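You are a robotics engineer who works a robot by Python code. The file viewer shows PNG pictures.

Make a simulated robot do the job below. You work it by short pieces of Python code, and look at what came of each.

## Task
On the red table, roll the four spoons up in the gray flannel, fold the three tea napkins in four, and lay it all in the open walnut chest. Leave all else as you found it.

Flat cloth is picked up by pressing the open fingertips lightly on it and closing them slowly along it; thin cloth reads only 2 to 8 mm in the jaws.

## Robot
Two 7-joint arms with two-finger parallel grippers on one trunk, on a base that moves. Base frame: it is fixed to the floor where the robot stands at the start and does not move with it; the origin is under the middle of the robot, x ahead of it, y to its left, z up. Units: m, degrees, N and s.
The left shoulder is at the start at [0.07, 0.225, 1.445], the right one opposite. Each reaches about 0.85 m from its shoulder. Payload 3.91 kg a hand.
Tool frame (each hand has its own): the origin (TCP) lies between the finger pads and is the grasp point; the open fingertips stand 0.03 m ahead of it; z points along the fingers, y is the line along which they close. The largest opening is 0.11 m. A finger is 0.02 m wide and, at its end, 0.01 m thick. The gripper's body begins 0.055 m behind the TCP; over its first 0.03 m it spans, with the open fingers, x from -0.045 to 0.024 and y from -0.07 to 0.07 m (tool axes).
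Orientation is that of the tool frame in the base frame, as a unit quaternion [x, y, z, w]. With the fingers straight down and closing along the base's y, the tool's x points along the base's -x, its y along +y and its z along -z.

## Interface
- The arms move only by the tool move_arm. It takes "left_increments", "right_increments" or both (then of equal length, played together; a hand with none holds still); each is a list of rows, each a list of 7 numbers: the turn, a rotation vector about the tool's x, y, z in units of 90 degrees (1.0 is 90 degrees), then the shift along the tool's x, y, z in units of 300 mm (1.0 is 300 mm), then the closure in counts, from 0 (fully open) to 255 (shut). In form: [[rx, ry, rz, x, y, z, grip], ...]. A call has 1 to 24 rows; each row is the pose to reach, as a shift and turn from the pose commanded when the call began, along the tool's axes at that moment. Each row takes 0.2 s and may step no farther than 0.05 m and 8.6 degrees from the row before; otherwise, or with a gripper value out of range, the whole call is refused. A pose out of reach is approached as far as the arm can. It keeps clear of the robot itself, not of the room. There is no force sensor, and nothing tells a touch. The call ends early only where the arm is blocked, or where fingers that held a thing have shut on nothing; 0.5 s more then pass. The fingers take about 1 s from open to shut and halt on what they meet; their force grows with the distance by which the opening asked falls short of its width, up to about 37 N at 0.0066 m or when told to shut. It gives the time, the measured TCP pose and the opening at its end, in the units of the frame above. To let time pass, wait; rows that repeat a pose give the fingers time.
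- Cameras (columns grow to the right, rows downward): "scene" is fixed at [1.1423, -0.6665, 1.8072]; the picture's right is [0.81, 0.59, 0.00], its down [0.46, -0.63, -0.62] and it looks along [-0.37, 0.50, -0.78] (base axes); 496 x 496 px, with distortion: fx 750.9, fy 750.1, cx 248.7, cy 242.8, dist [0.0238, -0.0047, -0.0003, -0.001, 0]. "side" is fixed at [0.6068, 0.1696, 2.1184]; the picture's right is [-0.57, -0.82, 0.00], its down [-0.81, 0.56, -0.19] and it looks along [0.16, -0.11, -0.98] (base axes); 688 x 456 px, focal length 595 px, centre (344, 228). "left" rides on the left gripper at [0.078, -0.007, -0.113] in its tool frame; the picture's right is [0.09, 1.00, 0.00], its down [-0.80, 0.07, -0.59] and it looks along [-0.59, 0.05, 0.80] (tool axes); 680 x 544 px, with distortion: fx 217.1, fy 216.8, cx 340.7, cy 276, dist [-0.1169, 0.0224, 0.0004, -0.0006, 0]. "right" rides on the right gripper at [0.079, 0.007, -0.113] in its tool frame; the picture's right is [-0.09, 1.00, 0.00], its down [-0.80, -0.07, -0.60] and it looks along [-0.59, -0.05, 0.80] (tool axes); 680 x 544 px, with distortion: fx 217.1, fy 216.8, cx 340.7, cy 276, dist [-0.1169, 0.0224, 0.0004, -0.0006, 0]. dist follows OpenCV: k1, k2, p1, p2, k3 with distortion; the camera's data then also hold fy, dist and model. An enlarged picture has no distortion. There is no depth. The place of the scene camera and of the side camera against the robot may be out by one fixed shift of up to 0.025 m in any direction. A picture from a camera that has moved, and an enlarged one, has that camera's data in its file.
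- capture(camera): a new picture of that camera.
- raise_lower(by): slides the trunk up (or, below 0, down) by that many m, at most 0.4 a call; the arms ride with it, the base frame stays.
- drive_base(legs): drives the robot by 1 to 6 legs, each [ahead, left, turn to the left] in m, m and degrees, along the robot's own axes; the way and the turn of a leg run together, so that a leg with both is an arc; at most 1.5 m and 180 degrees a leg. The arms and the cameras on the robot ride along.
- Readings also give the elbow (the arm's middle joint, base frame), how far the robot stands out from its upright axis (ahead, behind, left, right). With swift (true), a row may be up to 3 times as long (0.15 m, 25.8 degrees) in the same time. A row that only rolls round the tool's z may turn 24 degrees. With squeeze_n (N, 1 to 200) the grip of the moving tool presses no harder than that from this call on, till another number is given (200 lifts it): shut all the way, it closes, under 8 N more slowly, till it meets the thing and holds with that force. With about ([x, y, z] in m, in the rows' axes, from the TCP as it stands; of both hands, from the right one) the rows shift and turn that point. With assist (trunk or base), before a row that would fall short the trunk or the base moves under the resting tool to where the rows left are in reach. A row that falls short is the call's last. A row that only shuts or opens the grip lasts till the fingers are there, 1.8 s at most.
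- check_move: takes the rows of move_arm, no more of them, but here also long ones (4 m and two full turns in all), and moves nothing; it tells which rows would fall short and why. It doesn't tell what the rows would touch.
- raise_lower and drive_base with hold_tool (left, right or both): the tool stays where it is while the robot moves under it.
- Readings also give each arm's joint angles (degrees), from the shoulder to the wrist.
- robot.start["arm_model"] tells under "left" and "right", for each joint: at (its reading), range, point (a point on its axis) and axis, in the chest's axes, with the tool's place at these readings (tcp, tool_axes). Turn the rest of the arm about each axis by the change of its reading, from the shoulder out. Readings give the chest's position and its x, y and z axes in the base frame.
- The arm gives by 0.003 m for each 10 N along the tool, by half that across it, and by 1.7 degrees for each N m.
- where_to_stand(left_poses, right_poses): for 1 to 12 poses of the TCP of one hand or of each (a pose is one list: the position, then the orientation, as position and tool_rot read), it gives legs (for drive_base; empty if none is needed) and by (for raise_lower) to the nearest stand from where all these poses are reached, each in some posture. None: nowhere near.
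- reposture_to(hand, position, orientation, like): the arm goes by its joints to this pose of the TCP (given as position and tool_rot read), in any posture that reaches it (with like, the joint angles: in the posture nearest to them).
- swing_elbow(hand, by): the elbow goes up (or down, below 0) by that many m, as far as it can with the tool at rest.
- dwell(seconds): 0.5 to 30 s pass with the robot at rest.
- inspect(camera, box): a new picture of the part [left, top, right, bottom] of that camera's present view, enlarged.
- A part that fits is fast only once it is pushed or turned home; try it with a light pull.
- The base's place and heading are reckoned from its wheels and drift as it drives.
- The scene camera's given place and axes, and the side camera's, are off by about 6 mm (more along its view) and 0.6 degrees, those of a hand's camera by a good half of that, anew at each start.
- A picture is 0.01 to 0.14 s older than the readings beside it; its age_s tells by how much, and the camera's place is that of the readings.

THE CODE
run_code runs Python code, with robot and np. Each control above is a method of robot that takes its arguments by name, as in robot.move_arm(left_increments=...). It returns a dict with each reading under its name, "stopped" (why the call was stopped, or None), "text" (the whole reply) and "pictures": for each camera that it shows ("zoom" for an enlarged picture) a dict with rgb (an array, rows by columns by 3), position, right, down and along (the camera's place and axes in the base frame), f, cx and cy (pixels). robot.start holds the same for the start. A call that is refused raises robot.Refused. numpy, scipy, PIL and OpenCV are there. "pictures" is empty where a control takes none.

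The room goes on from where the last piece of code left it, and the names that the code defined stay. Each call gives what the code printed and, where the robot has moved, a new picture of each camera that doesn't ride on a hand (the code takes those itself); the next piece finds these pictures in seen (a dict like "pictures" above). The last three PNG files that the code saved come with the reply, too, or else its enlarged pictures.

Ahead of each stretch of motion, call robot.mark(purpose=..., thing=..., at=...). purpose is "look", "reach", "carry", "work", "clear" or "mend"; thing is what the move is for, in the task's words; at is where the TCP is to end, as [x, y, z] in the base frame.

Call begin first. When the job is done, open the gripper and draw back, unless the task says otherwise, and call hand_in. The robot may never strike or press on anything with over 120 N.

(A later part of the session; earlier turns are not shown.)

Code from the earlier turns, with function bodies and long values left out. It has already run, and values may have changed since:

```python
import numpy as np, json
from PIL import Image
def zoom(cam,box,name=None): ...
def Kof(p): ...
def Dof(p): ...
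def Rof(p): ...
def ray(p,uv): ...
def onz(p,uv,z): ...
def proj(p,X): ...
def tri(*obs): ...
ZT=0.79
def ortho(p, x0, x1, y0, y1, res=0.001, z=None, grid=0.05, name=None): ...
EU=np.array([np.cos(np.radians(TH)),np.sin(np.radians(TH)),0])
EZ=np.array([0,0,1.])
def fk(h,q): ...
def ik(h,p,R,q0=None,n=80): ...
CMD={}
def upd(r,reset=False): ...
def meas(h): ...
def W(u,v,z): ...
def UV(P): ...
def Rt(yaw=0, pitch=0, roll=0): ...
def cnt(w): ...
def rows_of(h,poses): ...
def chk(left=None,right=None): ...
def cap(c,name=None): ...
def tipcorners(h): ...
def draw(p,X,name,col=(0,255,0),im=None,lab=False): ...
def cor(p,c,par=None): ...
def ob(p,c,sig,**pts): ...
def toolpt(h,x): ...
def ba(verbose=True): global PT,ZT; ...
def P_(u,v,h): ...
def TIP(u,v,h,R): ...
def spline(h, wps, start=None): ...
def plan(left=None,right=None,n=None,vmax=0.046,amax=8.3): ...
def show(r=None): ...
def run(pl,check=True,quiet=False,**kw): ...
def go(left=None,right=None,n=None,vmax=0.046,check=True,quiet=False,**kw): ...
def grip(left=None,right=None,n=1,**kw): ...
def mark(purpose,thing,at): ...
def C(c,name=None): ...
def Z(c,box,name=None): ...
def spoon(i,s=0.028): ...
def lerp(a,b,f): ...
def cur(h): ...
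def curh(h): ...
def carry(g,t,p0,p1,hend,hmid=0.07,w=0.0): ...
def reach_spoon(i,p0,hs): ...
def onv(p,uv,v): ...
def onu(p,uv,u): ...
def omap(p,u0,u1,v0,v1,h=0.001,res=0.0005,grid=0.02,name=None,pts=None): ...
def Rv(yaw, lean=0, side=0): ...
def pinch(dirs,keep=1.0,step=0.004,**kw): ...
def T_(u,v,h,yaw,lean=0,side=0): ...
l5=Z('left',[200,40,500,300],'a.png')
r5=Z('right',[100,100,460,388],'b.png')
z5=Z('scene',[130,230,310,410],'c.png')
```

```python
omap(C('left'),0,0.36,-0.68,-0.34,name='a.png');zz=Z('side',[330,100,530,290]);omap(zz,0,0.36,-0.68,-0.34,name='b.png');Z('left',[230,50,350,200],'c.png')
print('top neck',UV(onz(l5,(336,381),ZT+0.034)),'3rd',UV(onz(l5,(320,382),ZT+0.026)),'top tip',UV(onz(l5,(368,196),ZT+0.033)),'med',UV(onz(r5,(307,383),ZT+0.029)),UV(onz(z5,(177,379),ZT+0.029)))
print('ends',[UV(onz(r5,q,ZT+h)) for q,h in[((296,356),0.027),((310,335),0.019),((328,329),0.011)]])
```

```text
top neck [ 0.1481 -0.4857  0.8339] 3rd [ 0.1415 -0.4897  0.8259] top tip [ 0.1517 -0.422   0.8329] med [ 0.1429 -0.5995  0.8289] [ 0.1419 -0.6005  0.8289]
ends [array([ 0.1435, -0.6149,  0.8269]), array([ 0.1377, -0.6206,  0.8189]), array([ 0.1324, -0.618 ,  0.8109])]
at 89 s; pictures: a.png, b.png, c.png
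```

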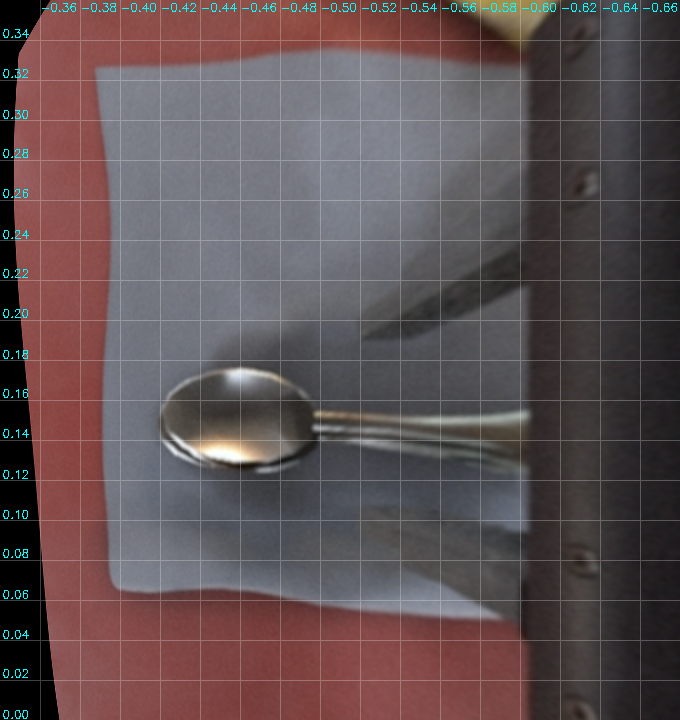

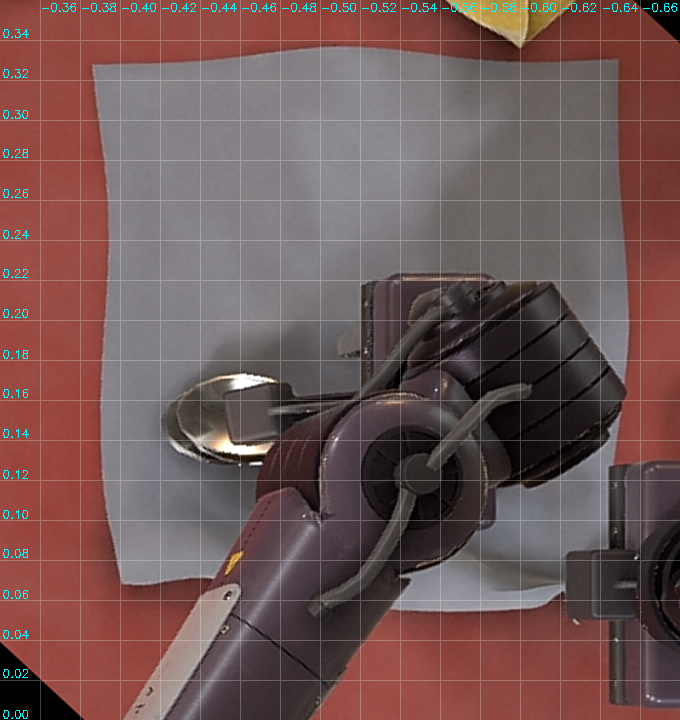

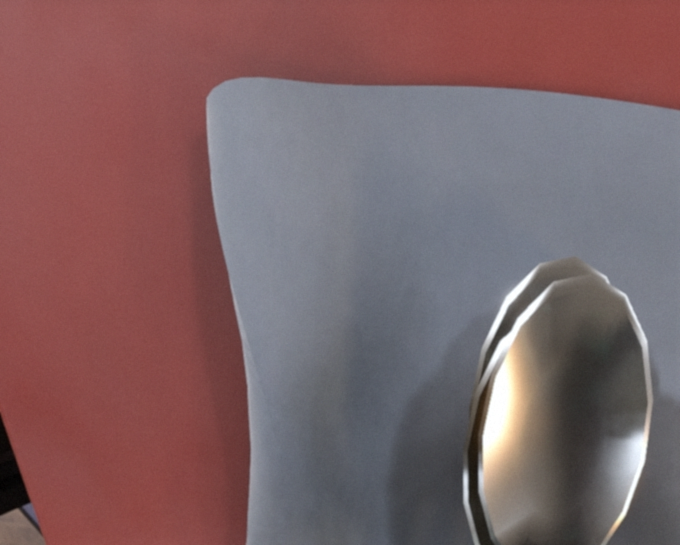

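```python
t=np.array([0.141,-0.513])
go(left=[(0.5,P_(0.142,-0.512,0.026),Rt(-91),0.05),(1,P_(*t,0.0045),Rt(-91),0.046)],n=4,quiet=True)
run({'left':[(*CMD['left'],w) for w in(0.040,0.034,0.029,0.025,0.021,0.017,0.008,0.008)]},squeeze_n=20)
l5=Z('left',[200,40,500,300],'a.png');r5=Z('right',[100,100,460,388],'b.png')
```

```text
rows 8 t 93.1
  left uv [ 0.1407 -0.5138] tip h 0.0047 err [-0.2 -0.8  0.2] w 0.0165 q [0.3, 5.7, -41.4, 78.0, -16.0, -73.8, -33.9]
  right uv [ 0.0653 -0.6335] tip h 0.0080 err [-0.5 -1.6 -0. ] w 0.0018 q [-18.3, 19.4, -32.1, 97.0, -16.7, -70.4, -37.8]
at 93 s; pictures: scene, side, a.png, b.png
```

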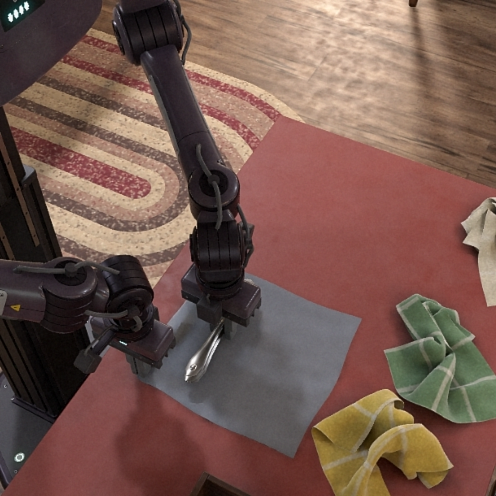

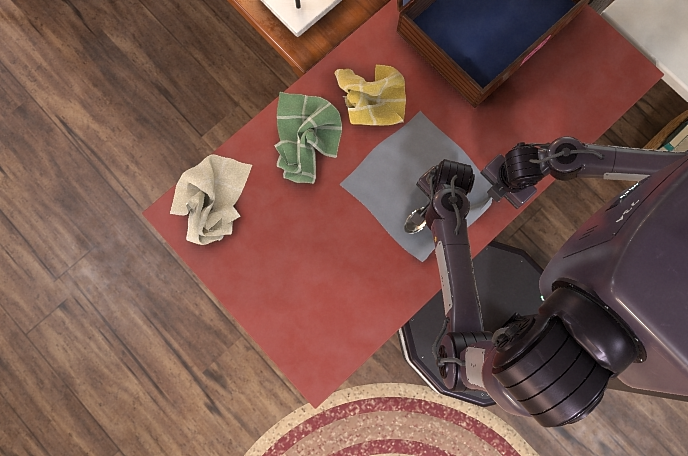

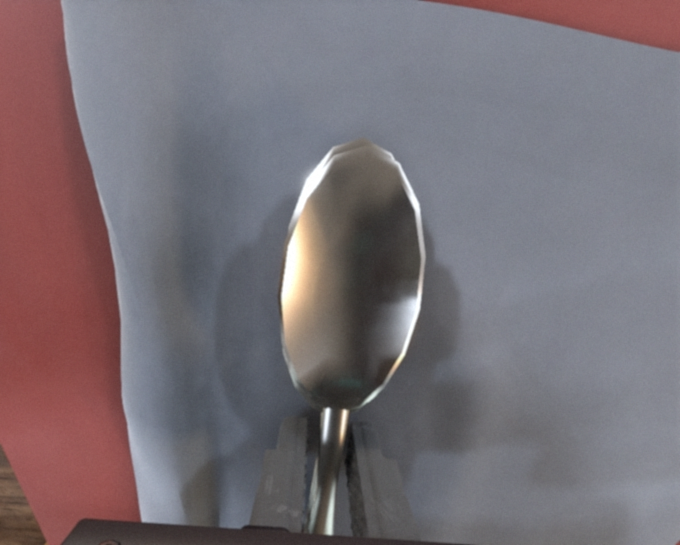

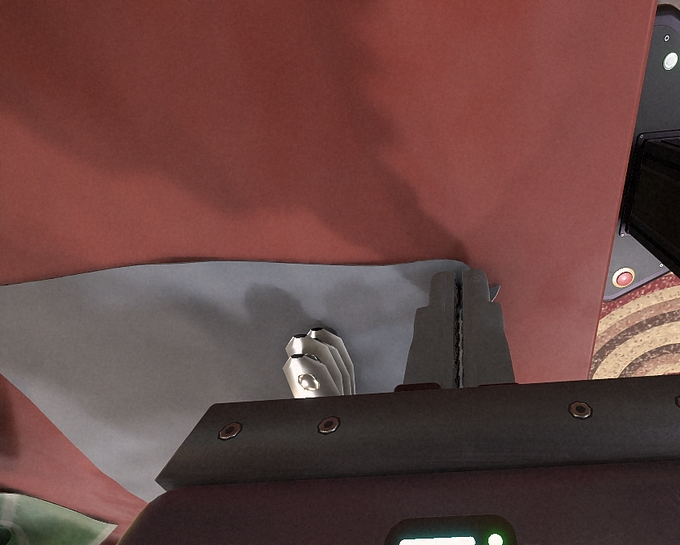

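```python
US=0.163
mark('mend','spoons',P_(US,-0.513,0.0045))
go(left=[(0.3,P_(0.142,-0.513,0.013),Rt(-91),0.008),(0.7,P_(US-0.001,-0.513,0.013),Rt(-90),0.008),(1,P_(US,-0.513,0.0048),Rt(-90),0.008)],n=6)
grip(left=0.04,quiet=True,squeeze_n=200)
mark('reach','flannel',P_(0.075,-0.40,0.0))
go(left=[(0.4,P_(US,-0.512,0.05),Rt(-90),0.044),(0.7,P_(0.115,-0.45,0.06),Rt(-90),0.055),(1,P_(0.075,-0.403,0.035),Rt(-90),0.06)],n=8)
l5=Z('left',[230,120,490,328],'a.png');z5=Z('scene',[130,230,310,410],'c.png');r5=Z('right',[100,100,460,388],'b.png')
```

```text
rows 6 t 94.8
  left uv [ 0.1631 -0.5139] tip h 0.0055 err [ 0.2 -0.9  0.7] w 0.0165 q [2.8, 3.8, -39.3, 74.7, -16.8, -73.8, -34.7]
  right uv [ 0.0653 -0.6336] tip h 0.0079 err [-0.4 -1.7 -0.1] w 0.0018 q [-18.4, 19.4, -32.2, 97.0, -16.7, -70.4, -37.8]
rows 8 t 97.7
  left uv [ 0.0746 -0.4033] tip h 0.0354 err [-0.4 -0.4  0.4] w 0.0605 q [-20.1, 18.7, -27.1, 102.0, -23.4, -74.0, -35.4]
  right uv [ 0.0653 -0.633 ] tip h 0.0080 err [-0.5 -1.1 -0. ] w 0.0018 q [-18.3, 19.3, -32.1, 96.8, -16.8, -70.4, -37.9]
at 98 s; pictures: scene, side, a.png, c.png, b.png
```

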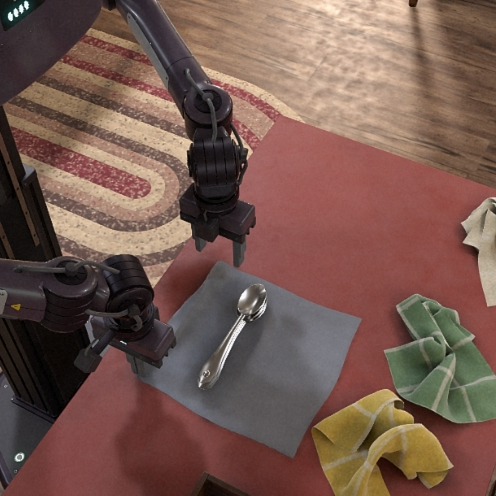

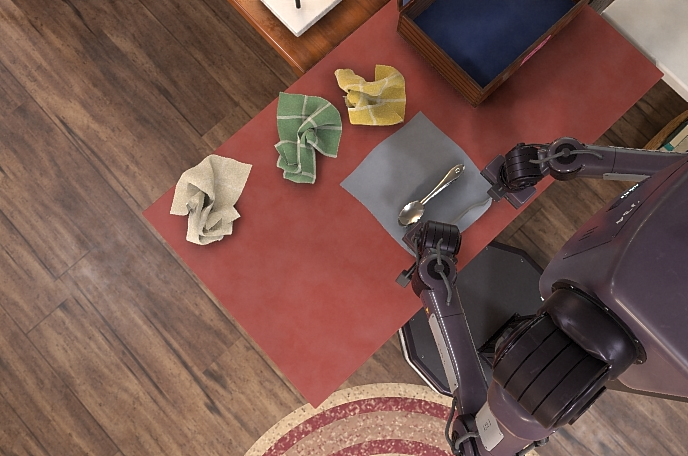

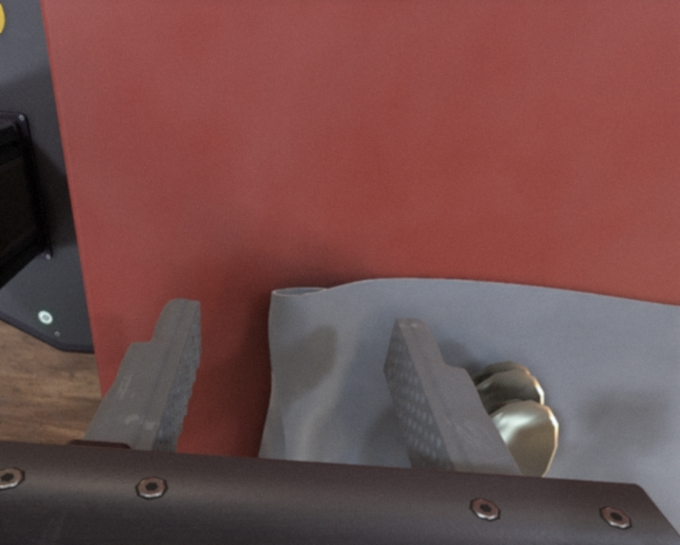

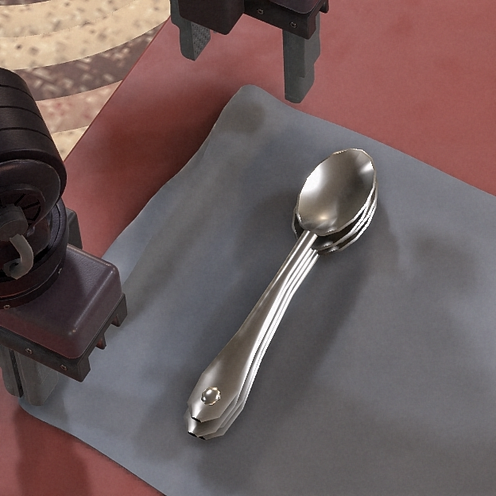

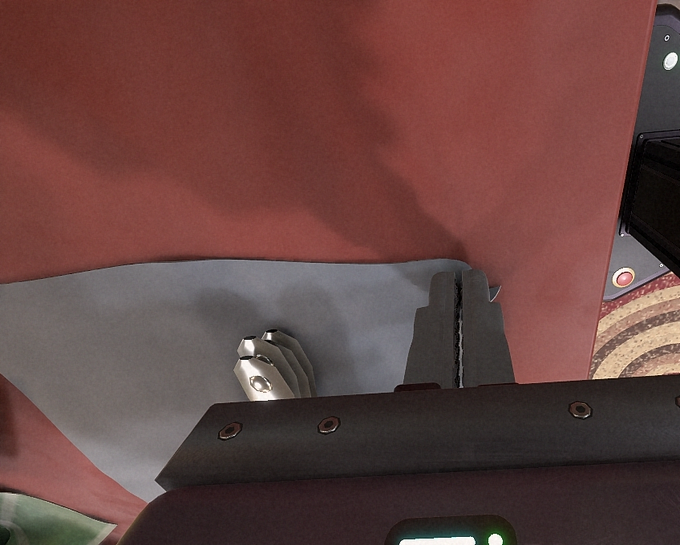

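```python
c=UV(onz(l5,(272,295),ZT+0.004));print(c,UV(onz(l5,(270,380),ZT+0.004)),UV(onz(l5,(330,288),ZT+0.004)))
far=c[0]+0.022;g2=np.array([far-0.018,c[1]-0.010])
go(left=[(0.55,*T_(*g2,0.014,-90,3),0.04),(1,*T_(*g2,0.0,-90,3),0.036)],n=4)
l6=Z('left',[250,140,450,300],'b.png')
pinch({'left':EU},keep=0.8)
l5=Z('left',[250,140,450,300],'a.png');z5=Z('scene',[130,230,310,410],'c.png')
```

```text
[ 0.0677 -0.4027  0.8039] [ 0.0696 -0.4404  0.8039] [ 0.0889 -0.3981  0.8039]
rows 4 t 98.7
  left uv [ 0.0699 -0.4134] tip h 0.0017 err [-0.2 -0.7  1.7] w 0.0355 q [-15.6, 23.0, -38.2, 96.1, -12.8, -66.8, -34.8]
  right uv [ 0.0651 -0.6331] tip h 0.0081 err [-0.7 -1.2  0.1] w 0.0018 q [-18.3, 19.3, -32.0, 96.9, -16.8, -70.4, -37.9]
rows 9 t 100.9
  left uv [ 0.082  -0.4139] tip h 0.0023 err [-0.8 -1.3  2.3] w 0.004 q [-14.8, 21.3, -36.0, 94.9, -15.0, -67.0, -35.2]
  right uv [ 0.0651 -0.6332] tip h 0.0080 err [-0.7 -1.3 -0. ] w 0.0018 q [-18.3, 19.2, -32.0, 96.8, -16.9, -70.4, -37.9]
at 101 s; pictures: scene, side, b.png, a.png, c.png
```

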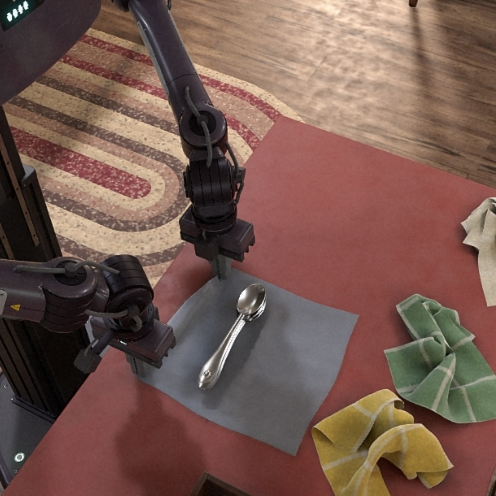

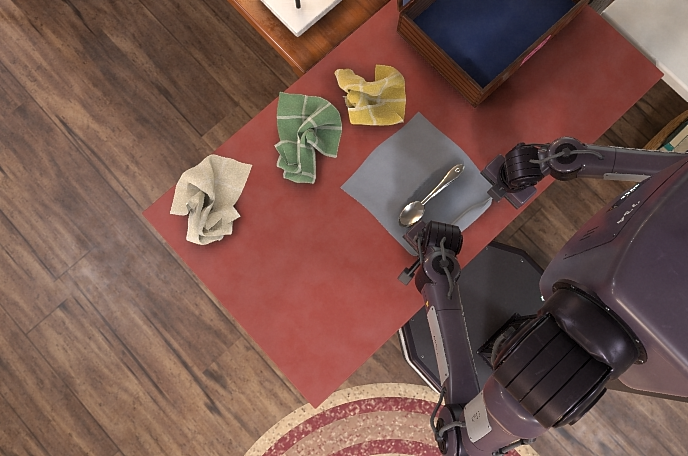

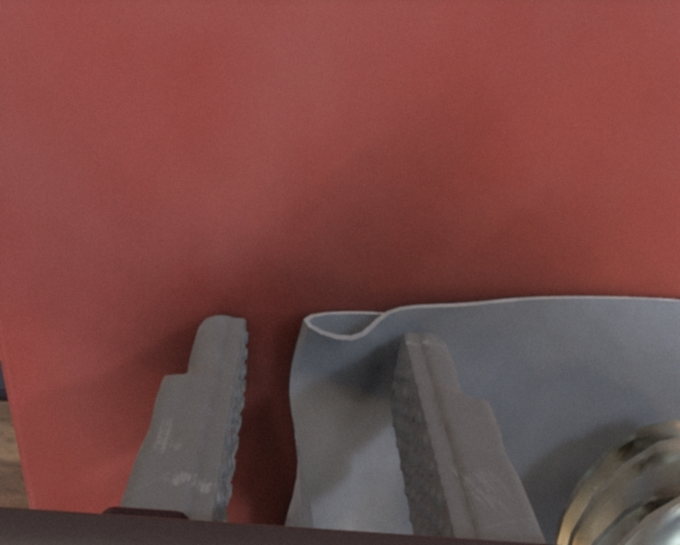

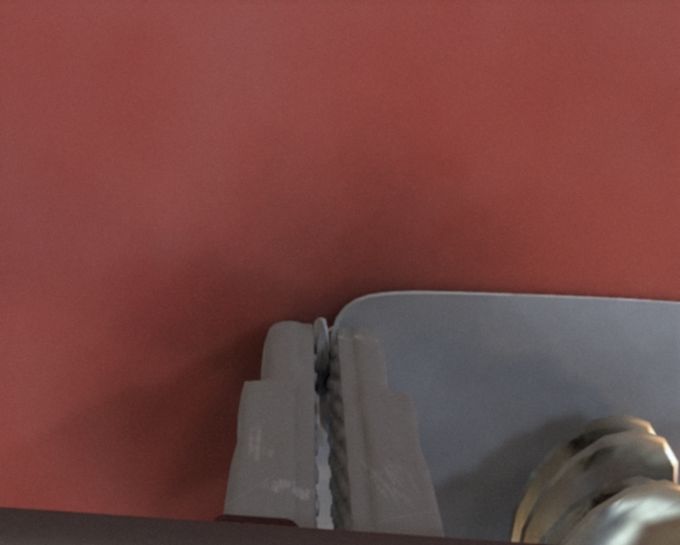

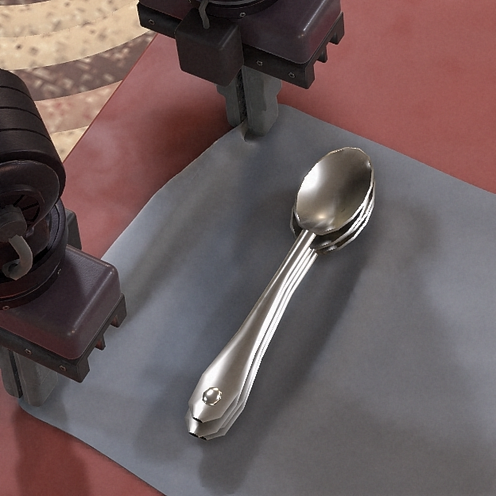

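```python
mark('work','flannel',T_(0.178,-0.399,0.041,-90,-18)[0])
go(left=[(0.3,*T_(0.098,-0.408,0.036,-90,-3),0),(0.62,*T_(0.138,-0.401,0.056,-90,-10),0),(1,*T_(0.176,-0.399,0.042,-90,-18),0)],
   right=[(0.3,*T_(0.092,-0.632,0.05,90,-4),0),(0.62,*T_(0.145,-0.632,0.068,90,-11),0),(1,*T_(0.194,-0.632,0.042,90,-18),0)],n=12)
zz=Z('side',[375,130,510,242],'b.png');z5=Z('scene',[150,230,330,410],'c.png');l5=Z('left',[230,120,490,328],'a.png')
```

```text
rows 12 t 103.8
  left uv [ 0.1855 -0.4002] tip h 0.0428 err [ 0.4 -1.1  0.8] w 0.0027 q [2.4, -5.4, -3.8, 74.7, -32.9, -96.3, -51.6]
  right uv [ 0.2025 -0.6319] tip h 0.0426 err [-0.8  0.   0.5] w 0.0018 q [6.1, -5.9, -5.9, 70.5, -28.3, -95.8, -54.4]
at 104 s; pictures: scene, side, b.png, c.png, a.png
```

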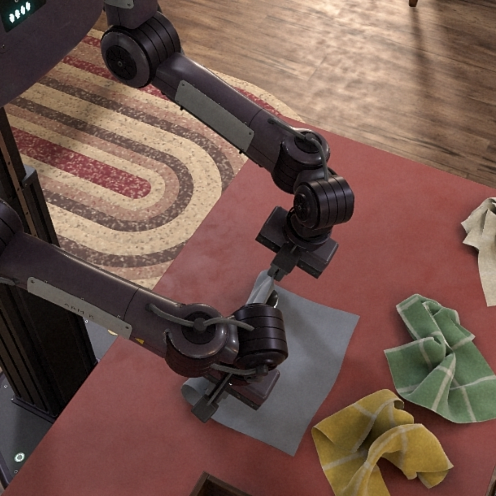

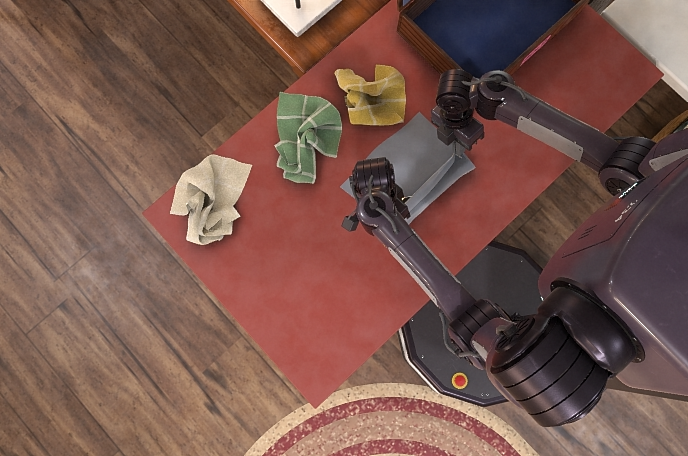

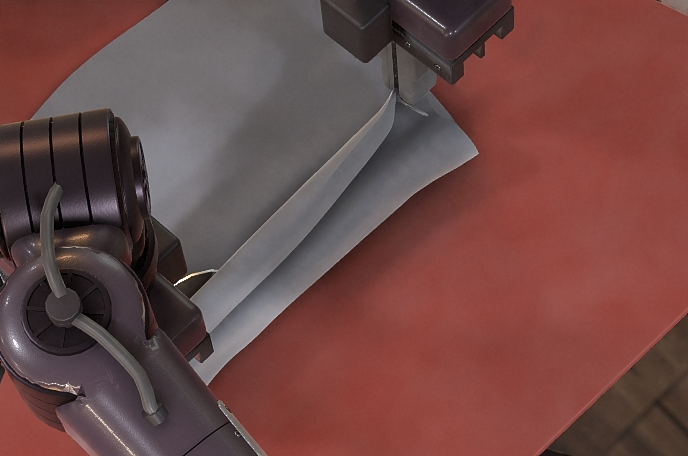

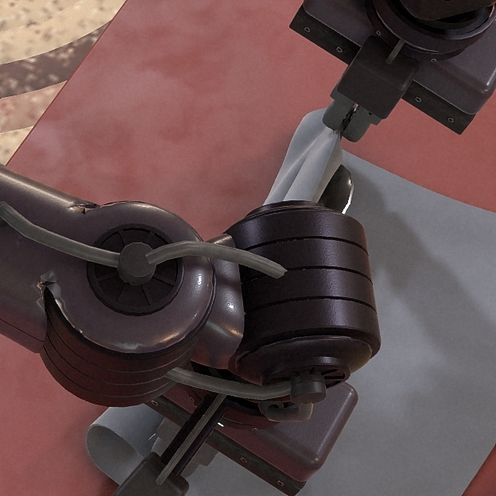

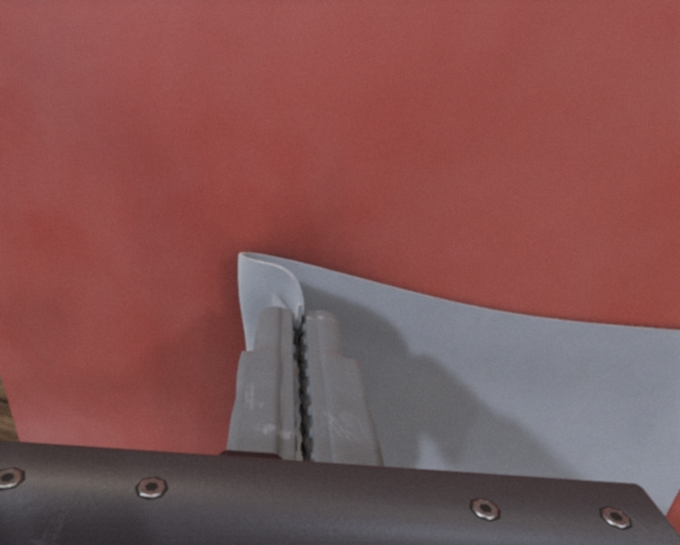

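```python
print('bowl far rim',UV(onz(zz,(205,271),ZT+0.034)),'wall',[UV(onz(zz,q,ZT+0.02)) for q in[(207,383),(300,292),(400,205),(478,153)]],'crest',[UV(onz(zz,q,ZT+0.047)) for q in[(193,297),(300,183),(392,92)]])
mark('work','flannel',T_(0.192,-0.399,0.026,-90,-18)[0])
go(left=[(0.5,*T_(0.187,-0.399,0.036,-90,-18),0),(1,*T_(0.192,-0.399,0.025,-90,-18),0)],
   right=[(0.5,*T_(0.206,-0.632,0.034,90,-18),0),(1,*T_(0.211,-0.632,0.020,90,-18),0)],n=4)
zz=Z('side',[375,130,510,242],'b.png');z5=Z('scene',[150,230,330,410],'c.png');r5=Z('right',[190,120,450,328],'a.png')
```

```text
bowl far rim [ 0.195  -0.4745  0.8339] wall [array([ 0.1499, -0.4347,  0.8199]), array([ 0.1519, -0.5086,  0.8199]), array([ 0.1497, -0.5848,  0.8199]), array([ 0.1413, -0.6384,  0.8199])] crest [array([ 0.1876, -0.4563,  0.8469]), array([ 0.194 , -0.5441,  0.8469]), array([ 0.1967, -0.6181,  0.8469])]
rows 4 t 105.2
  left uv [ 0.2018 -0.4011] tip h 0.0274 err [ 0.8 -2.   2.3] w 0.0027 q [6.9, -4.4, -4.9, 67.3, -31.6, -92.8, -51.9]
  right uv [ 0.2201 -0.6311] tip h 0.0206 err [-0.3  0.8  0.5] w 0.0018 q [11.5, -4.8, -7.3, 60.6, -26.8, -90.5, -54.9]
at 105 s; pictures: scene, side, b.png, c.png, a.png
```

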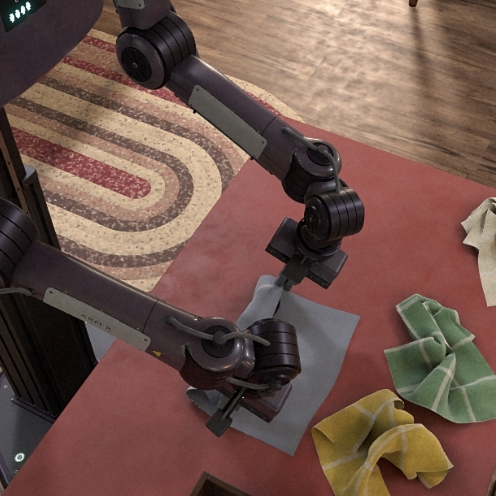

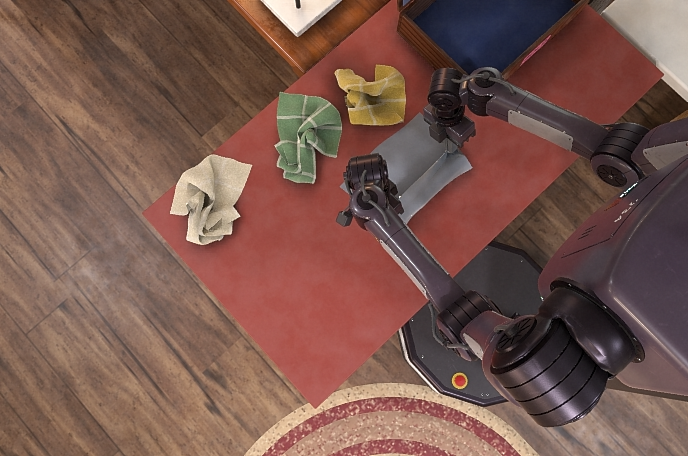

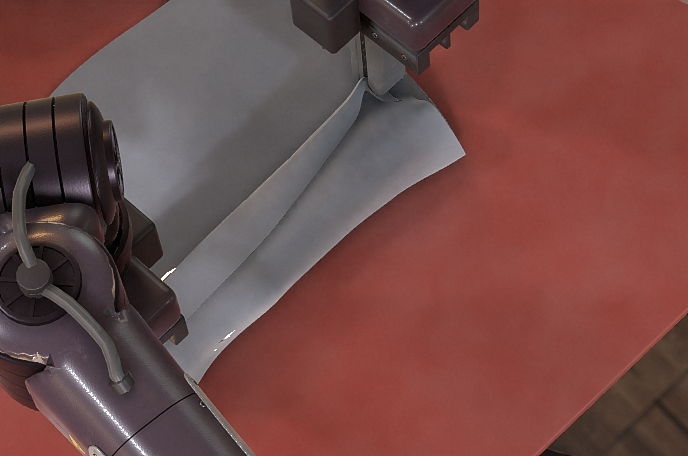

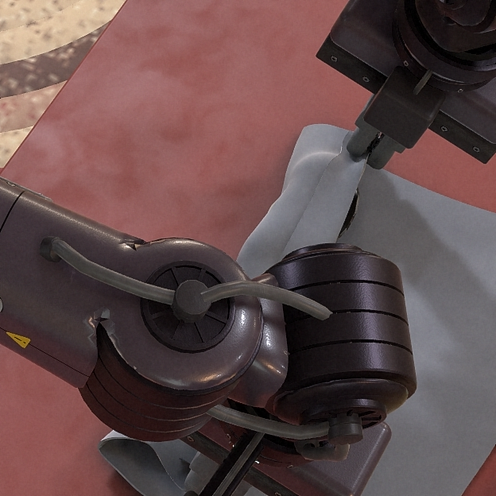

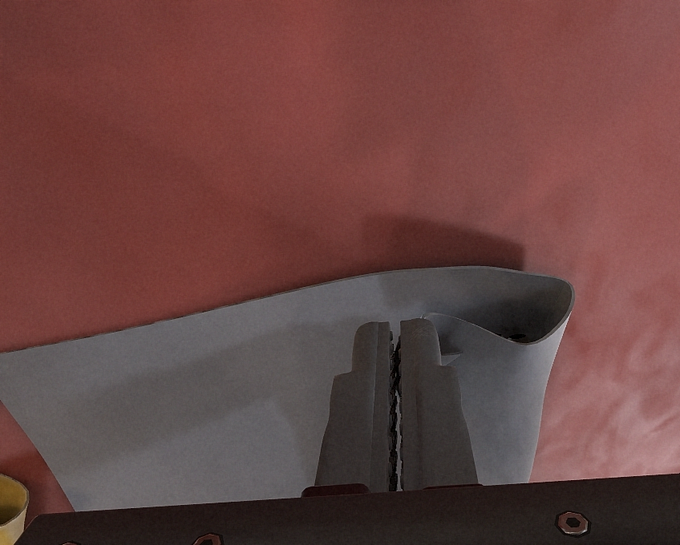

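```python
mark('clear','flannel',P_(0.29,-0.40,0.05))
grip(left=0.016,right=0.016,quiet=True)
go(left=[(0.35,*T_(0.200,-0.394,0.05,-90,-16),0.03),(0.65,*T_(0.235,-0.392,0.065,-90,-8),0.045),(1,*T_(0.29,-0.40,0.045,-90,0),0.05)],
   right=[(0.35,*T_(0.219,-0.637,0.046,90,-16),0.03),(0.65,*T_(0.25,-0.64,0.062,90,-8),0.045),(1,*T_(0.295,-0.636,0.045,90,0),0.05)],n=8)
zz=Z('side',[365,120,510,242],'b.png');z5=Z('scene',[150,230,330,410],'c.png');r5=Z('right',[240,120,640,400],'a.png')
```

```text
rows 8 t 108.1
  left uv [ 0.2903 -0.4003] tip h 0.0453 err [ 0.4 -0.3  0.3] w 0.0488 q [12.7, 2.6, -15.4, 68.0, -27.8, -78.0, -48.1]
  right uv [ 0.2937 -0.6369] tip h 0.0449 err [-1.1 -1.1 -0.1] w 0.0488 q [13.3, 1.4, -15.8, 66.9, -24.4, -78.1, -51.1]
at 108 s; pictures: scene, side, b.png, c.png, a.png
```

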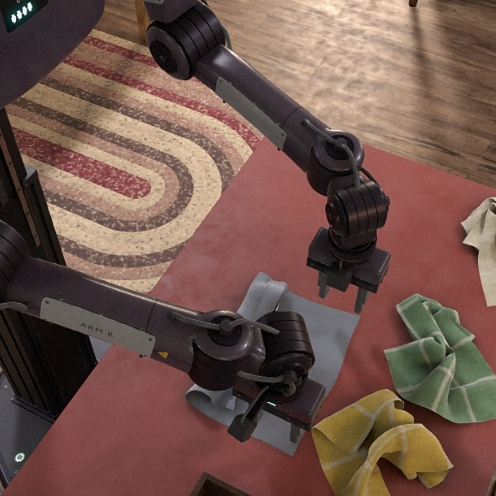

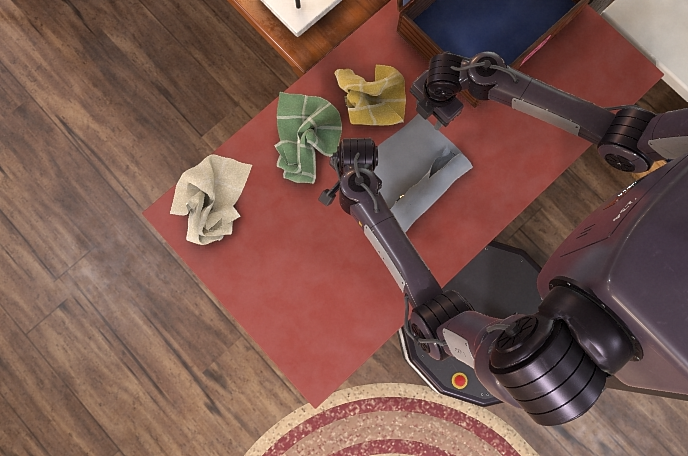

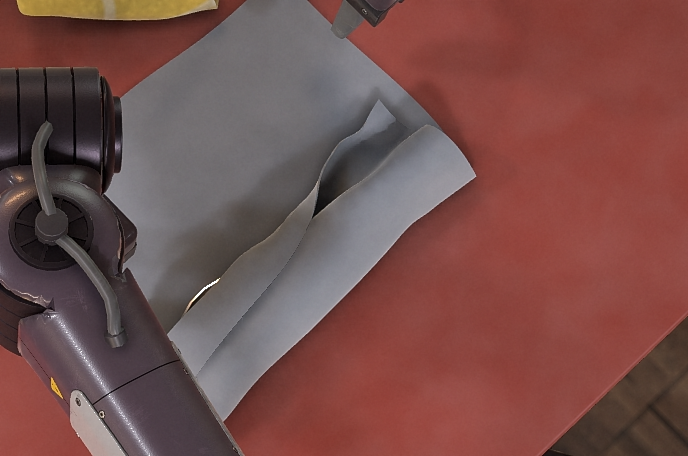

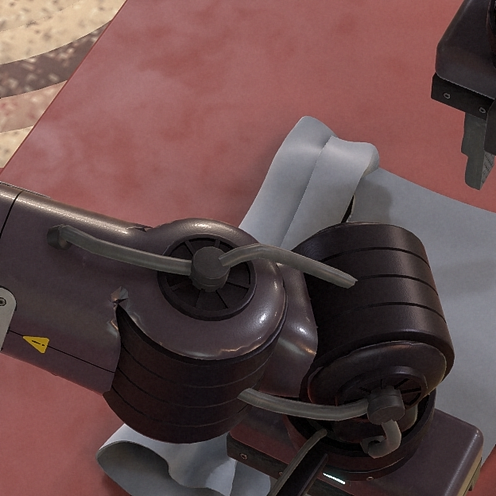

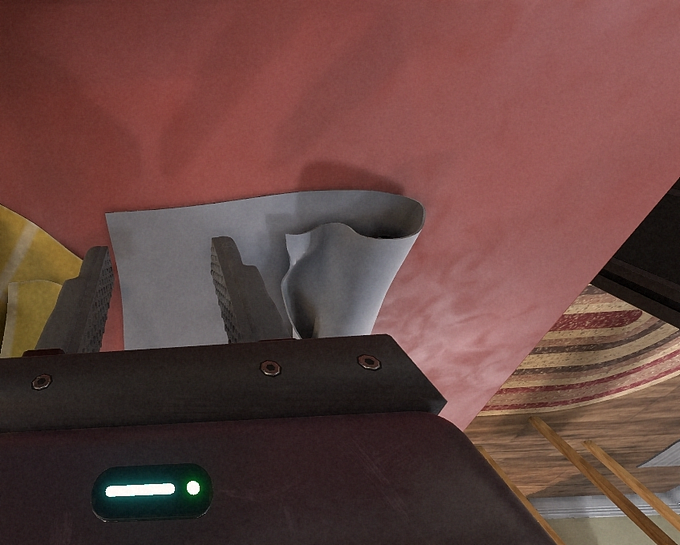

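```python
l5=Z('left',[100,170,300,330],'a.png');z5=Z('scene',[225,255,308,338],'b.png');omap(Z('side',[345,100,510,242]),0.10,0.36,-0.68,-0.36,h=0.036,res=0.0004,name='c.png');
```

```text
at 108 s; pictures: a.png, b.png, c.png
```

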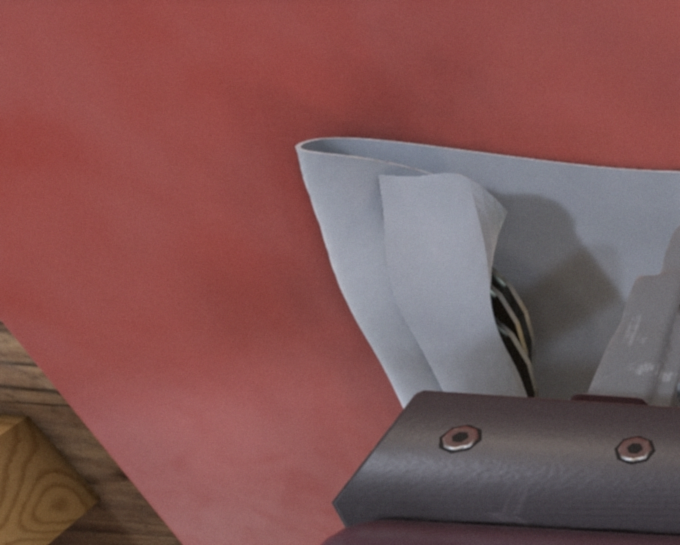

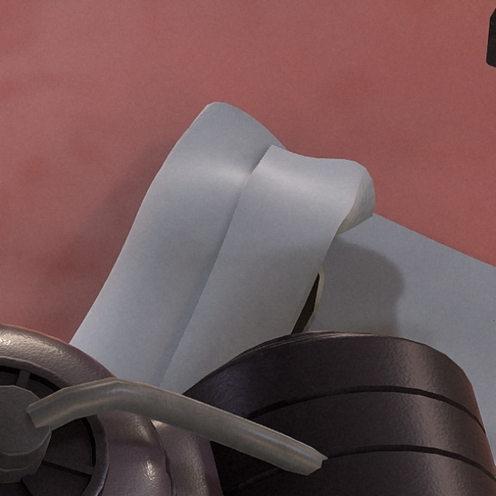

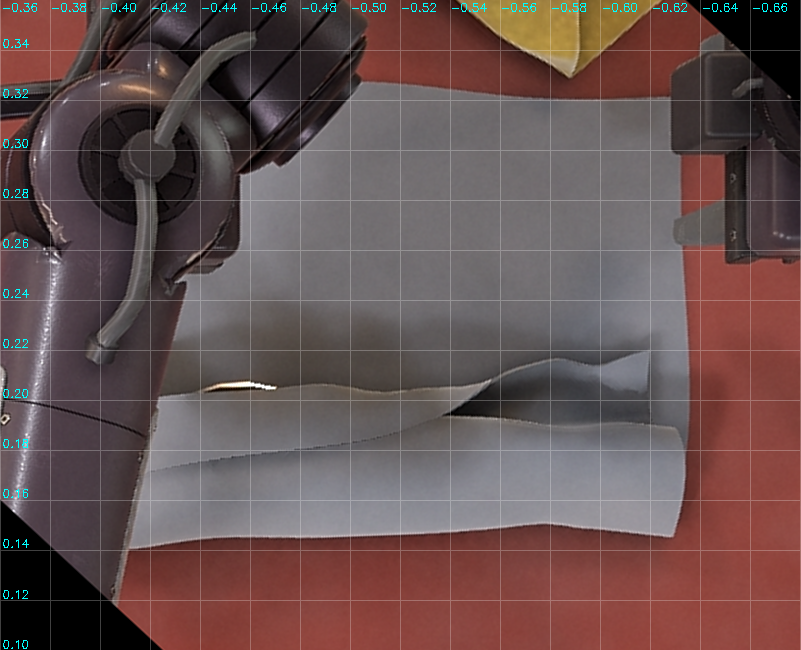

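```python
for nm,a,b in[('hem corner',(380,176),(271,145)),('wall',(297,148),(213,102)),('crest end',(463,175),(355,163)),('cone',(506,212),(374,208))]:
    X,e=tri((l5,a),(z5,b));print(nm,UV(X),X[2]-ZT,e)
zz=Z('side',[365,120,510,242])
print('hem edge',[UV(onz(zz,q,ZT+0.038)) for q in[(200,372),(240,315),(285,265),(315,215)]])
r6=Z('right',[380,200,520,312],'a.png');l6=Z('left',[160,200,280,296],'b.png')
```

```text
hem corner [ 0.1668 -0.3959  0.8175] 0.017556346843586312 [0.0002, 0.0002]
wall [ 0.1456 -0.3899  0.817 ] 0.017056346843586256 [0.0001, 0.0001]
crest end [ 0.1912 -0.3924  0.8199] 0.01995634684358627 [0.0008, 0.0008]
cone [ 0.2017 -0.403   0.8195] 0.019556346843586314 [0.0003, 0.0003]
hem edge [array([ 0.171 , -0.4218,  0.8379]), array([ 0.1798, -0.4634,  0.8379]), array([ 0.1837, -0.5046,  0.8379]), array([ 0.1936, -0.5395,  0.8379])]
at 108 s; pictures: a.png, b.png
```

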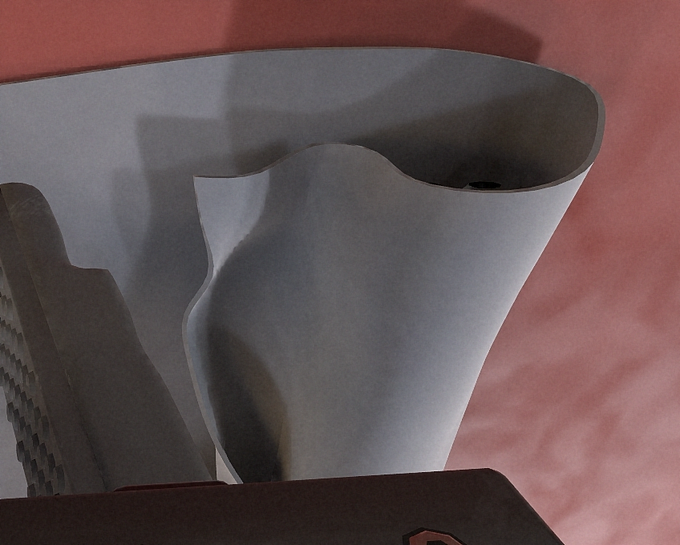

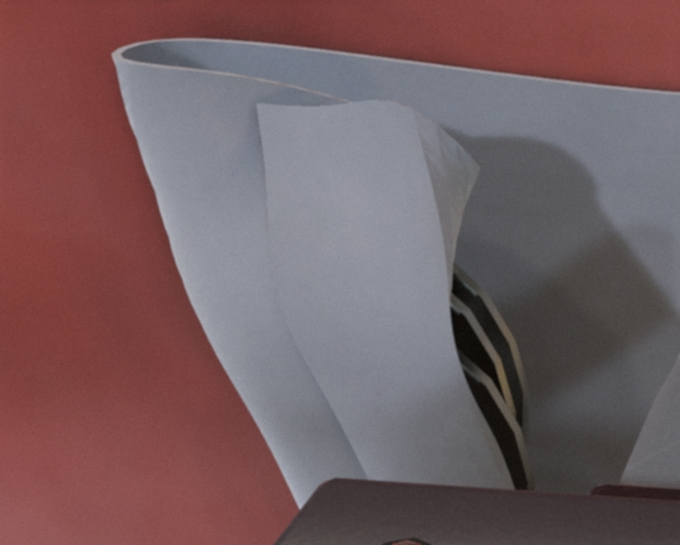

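```python
def NF(u,v,h,w,lean,yaw=-90):
    R=Rv(yaw,lean);y=EU*np.cos(np.radians(lean))+EZ*np.sin(np.radians(lean))
    return W(u,v,ZT+h)+y*w/2-0.03*R[:,2],R,w
mark('mend','flannel',NF(0.235,-0.399,0.01,0.06,22)[0])
ok=go(left=[(0.45,*NF(0.20,-0.392,0.062,0.06,12)),(0.75,*NF(0.154,-0.399,0.04,0.06,22)),(1,*NF(0.159,-0.399,0.0085,0.06,24))],n=8)
l5=Z('left',[190,120,450,328],'a.png');z5=Z('scene',[215,245,308,338],'b.png')
```

```text
rows 8 t 110.1
  left uv [ 0.1737 -0.3993] tip h 0.0211 err [-0.4 -0.3  0.4] w 0.0592 q [-3.6, 30.1, -52.1, 93.5, 9.1, -53.7, -39.5]
  right uv [ 0.2943 -0.6364] tip h 0.0450 err [-0.6 -0.5 -0. ] w 0.0488 q [13.6, 1.3, -15.8, 66.3, -24.4, -78.0, -51.2]
at 110 s; pictures: scene, side, a.png, b.png
```

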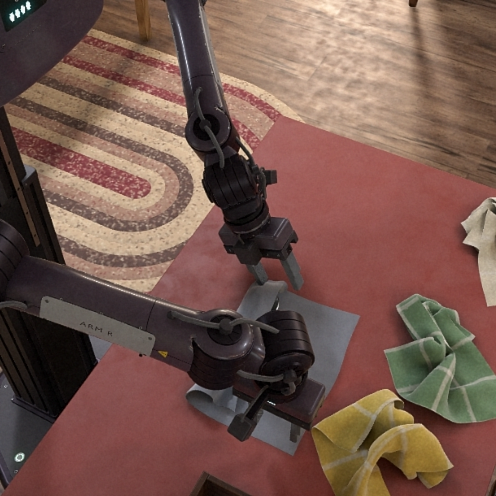

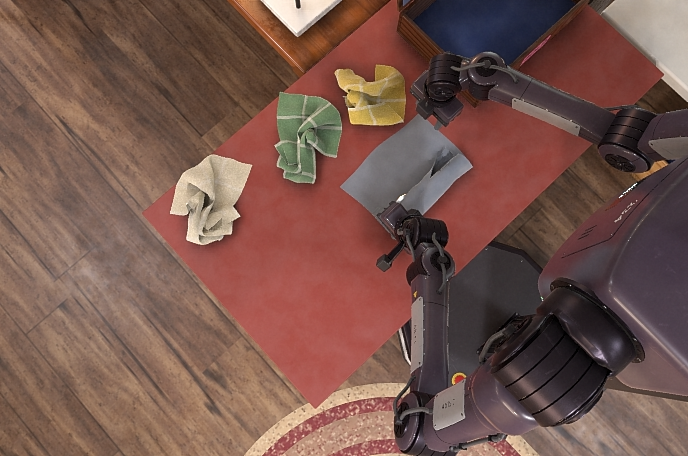

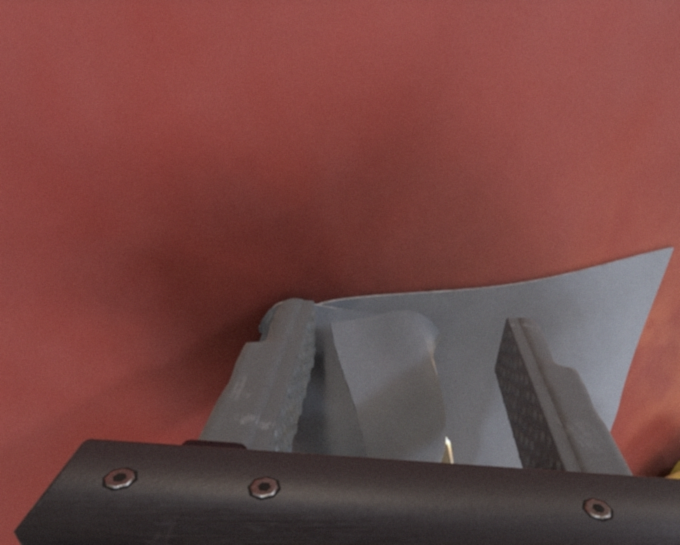

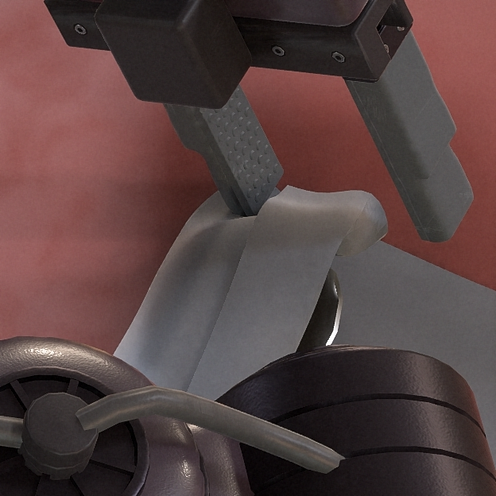

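```python
ok=go(left=[(1,*NF(0.192,-0.400,0.009,0.06,24))],n=4)
l5=Z('left',[190,120,450,328],'a.png');z5=Z('scene',[215,245,308,338],'b.png')
```

```text
rows 4 t 111.3
  left uv [ 0.2069 -0.4006] tip h 0.0219 err [-0.2 -0.7  0.7] w 0.0592 q [-0.6, 27.1, -48.7, 89.7, 4.0, -54.0, -39.2]
  right uv [ 0.2944 -0.6364] tip h 0.0449 err [-0.5 -0.5 -0.1] w 0.0488 q [13.6, 1.3, -15.8, 66.4, -24.4, -78.0, -51.2]
at 111 s; pictures: scene, side, a.png, b.png
```

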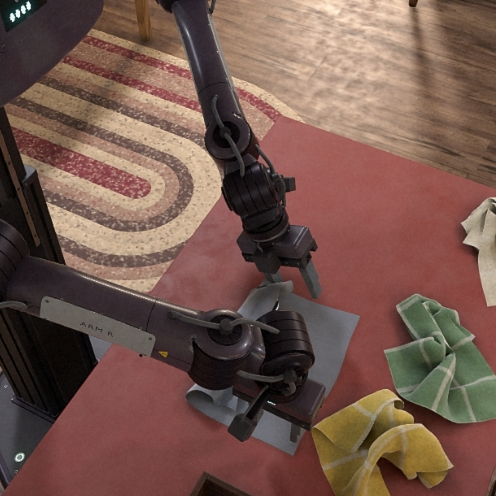

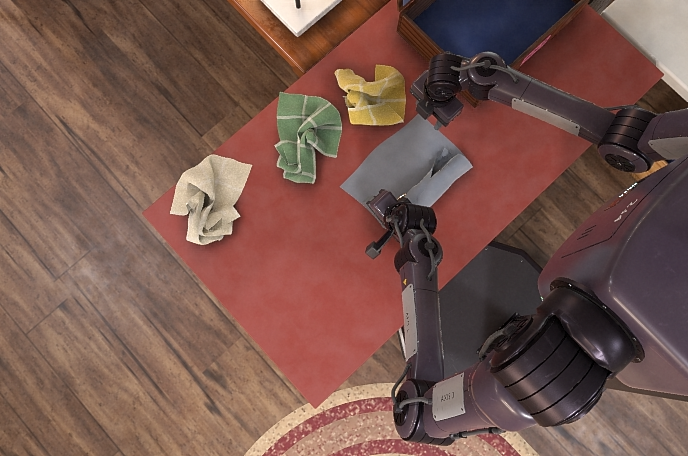

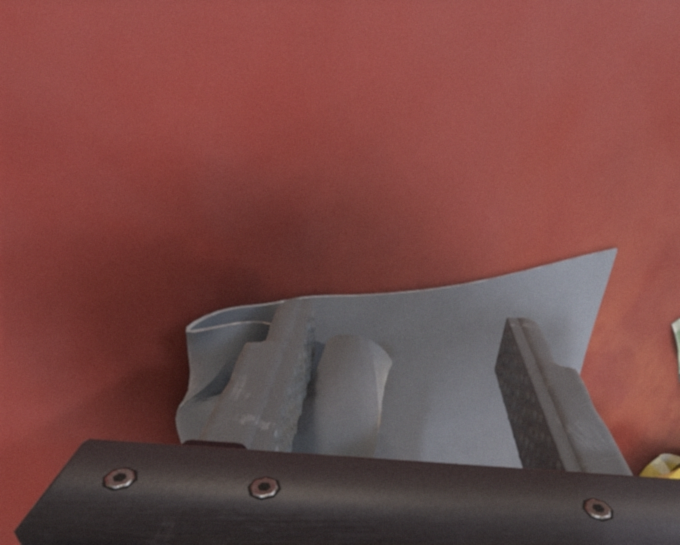

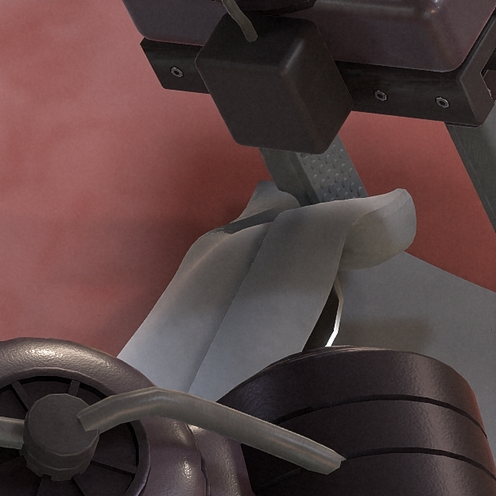

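```python
ok=go(left=[(1,*NF(0.240,-0.400,0.008,0.06,24))],n=5)
l5=Z('left',[190,120,450,328],'a.png');z5=Z('scene',[225,245,328,348],'b.png');zz=Z('side',[345,110,510,242],'c.png')
```

```text
rows 5 t 112.7
  left uv [ 0.2548 -0.4004] tip h 0.0206 err [-0.3 -0.5  0.4] w 0.0592 q [4.6, 22.6, -44.8, 82.4, -1.9, -53.2, -39.3]
  right uv [ 0.2943 -0.6365] tip h 0.0449 err [-0.6 -0.6 -0.1] w 0.0488 q [13.6, 1.3, -15.8, 66.4, -24.4, -78.0, -51.2]
at 113 s; pictures: scene, side, a.png, b.png, c.png
```

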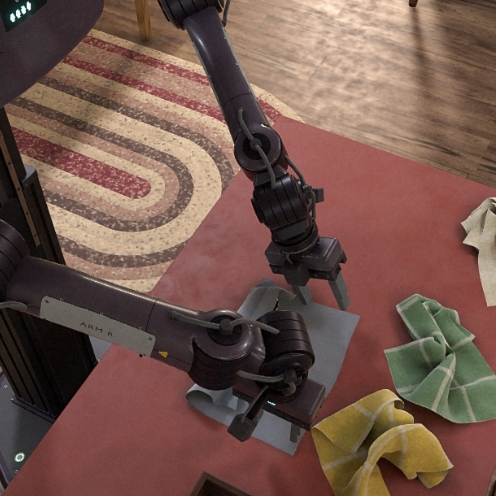

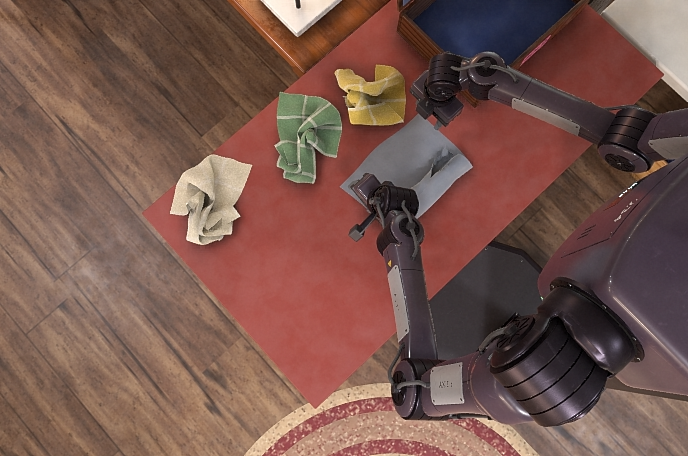

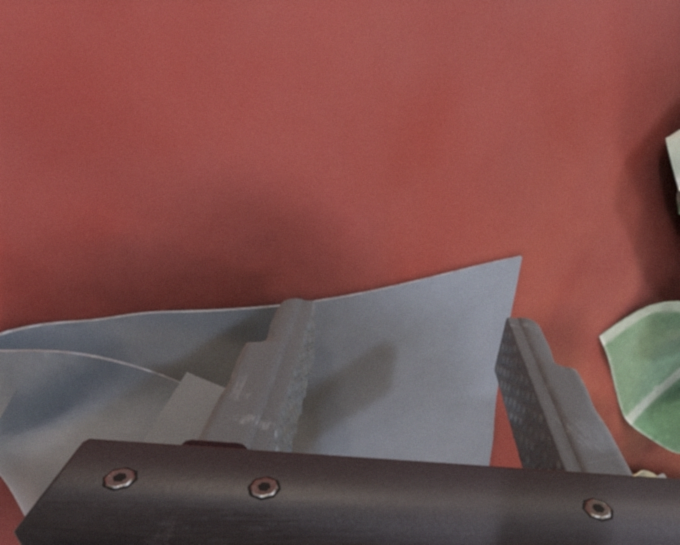

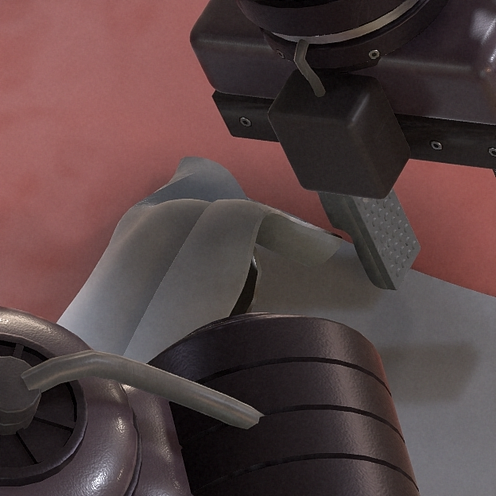

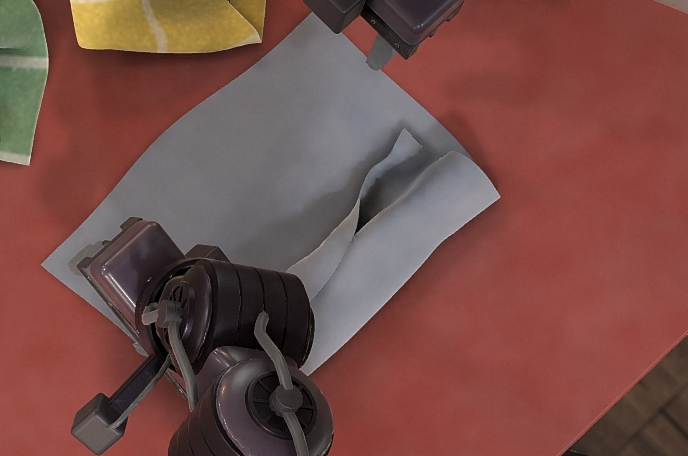

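```python
r6=Z('right',[380,220,500,316]);zz=Z('side',[395,135,495,201])
im=r6['rgb'].copy()
pts=[(315,280),(330,230)]
Image.fromarray(zz['rgb']).save('b.png');Image.fromarray(r6['rgb']).save('a.png')
z5=Z('scene',[180,290,300,440],'c.png')
```

```text
at 113 s; pictures: b.png, a.png, c.png
```

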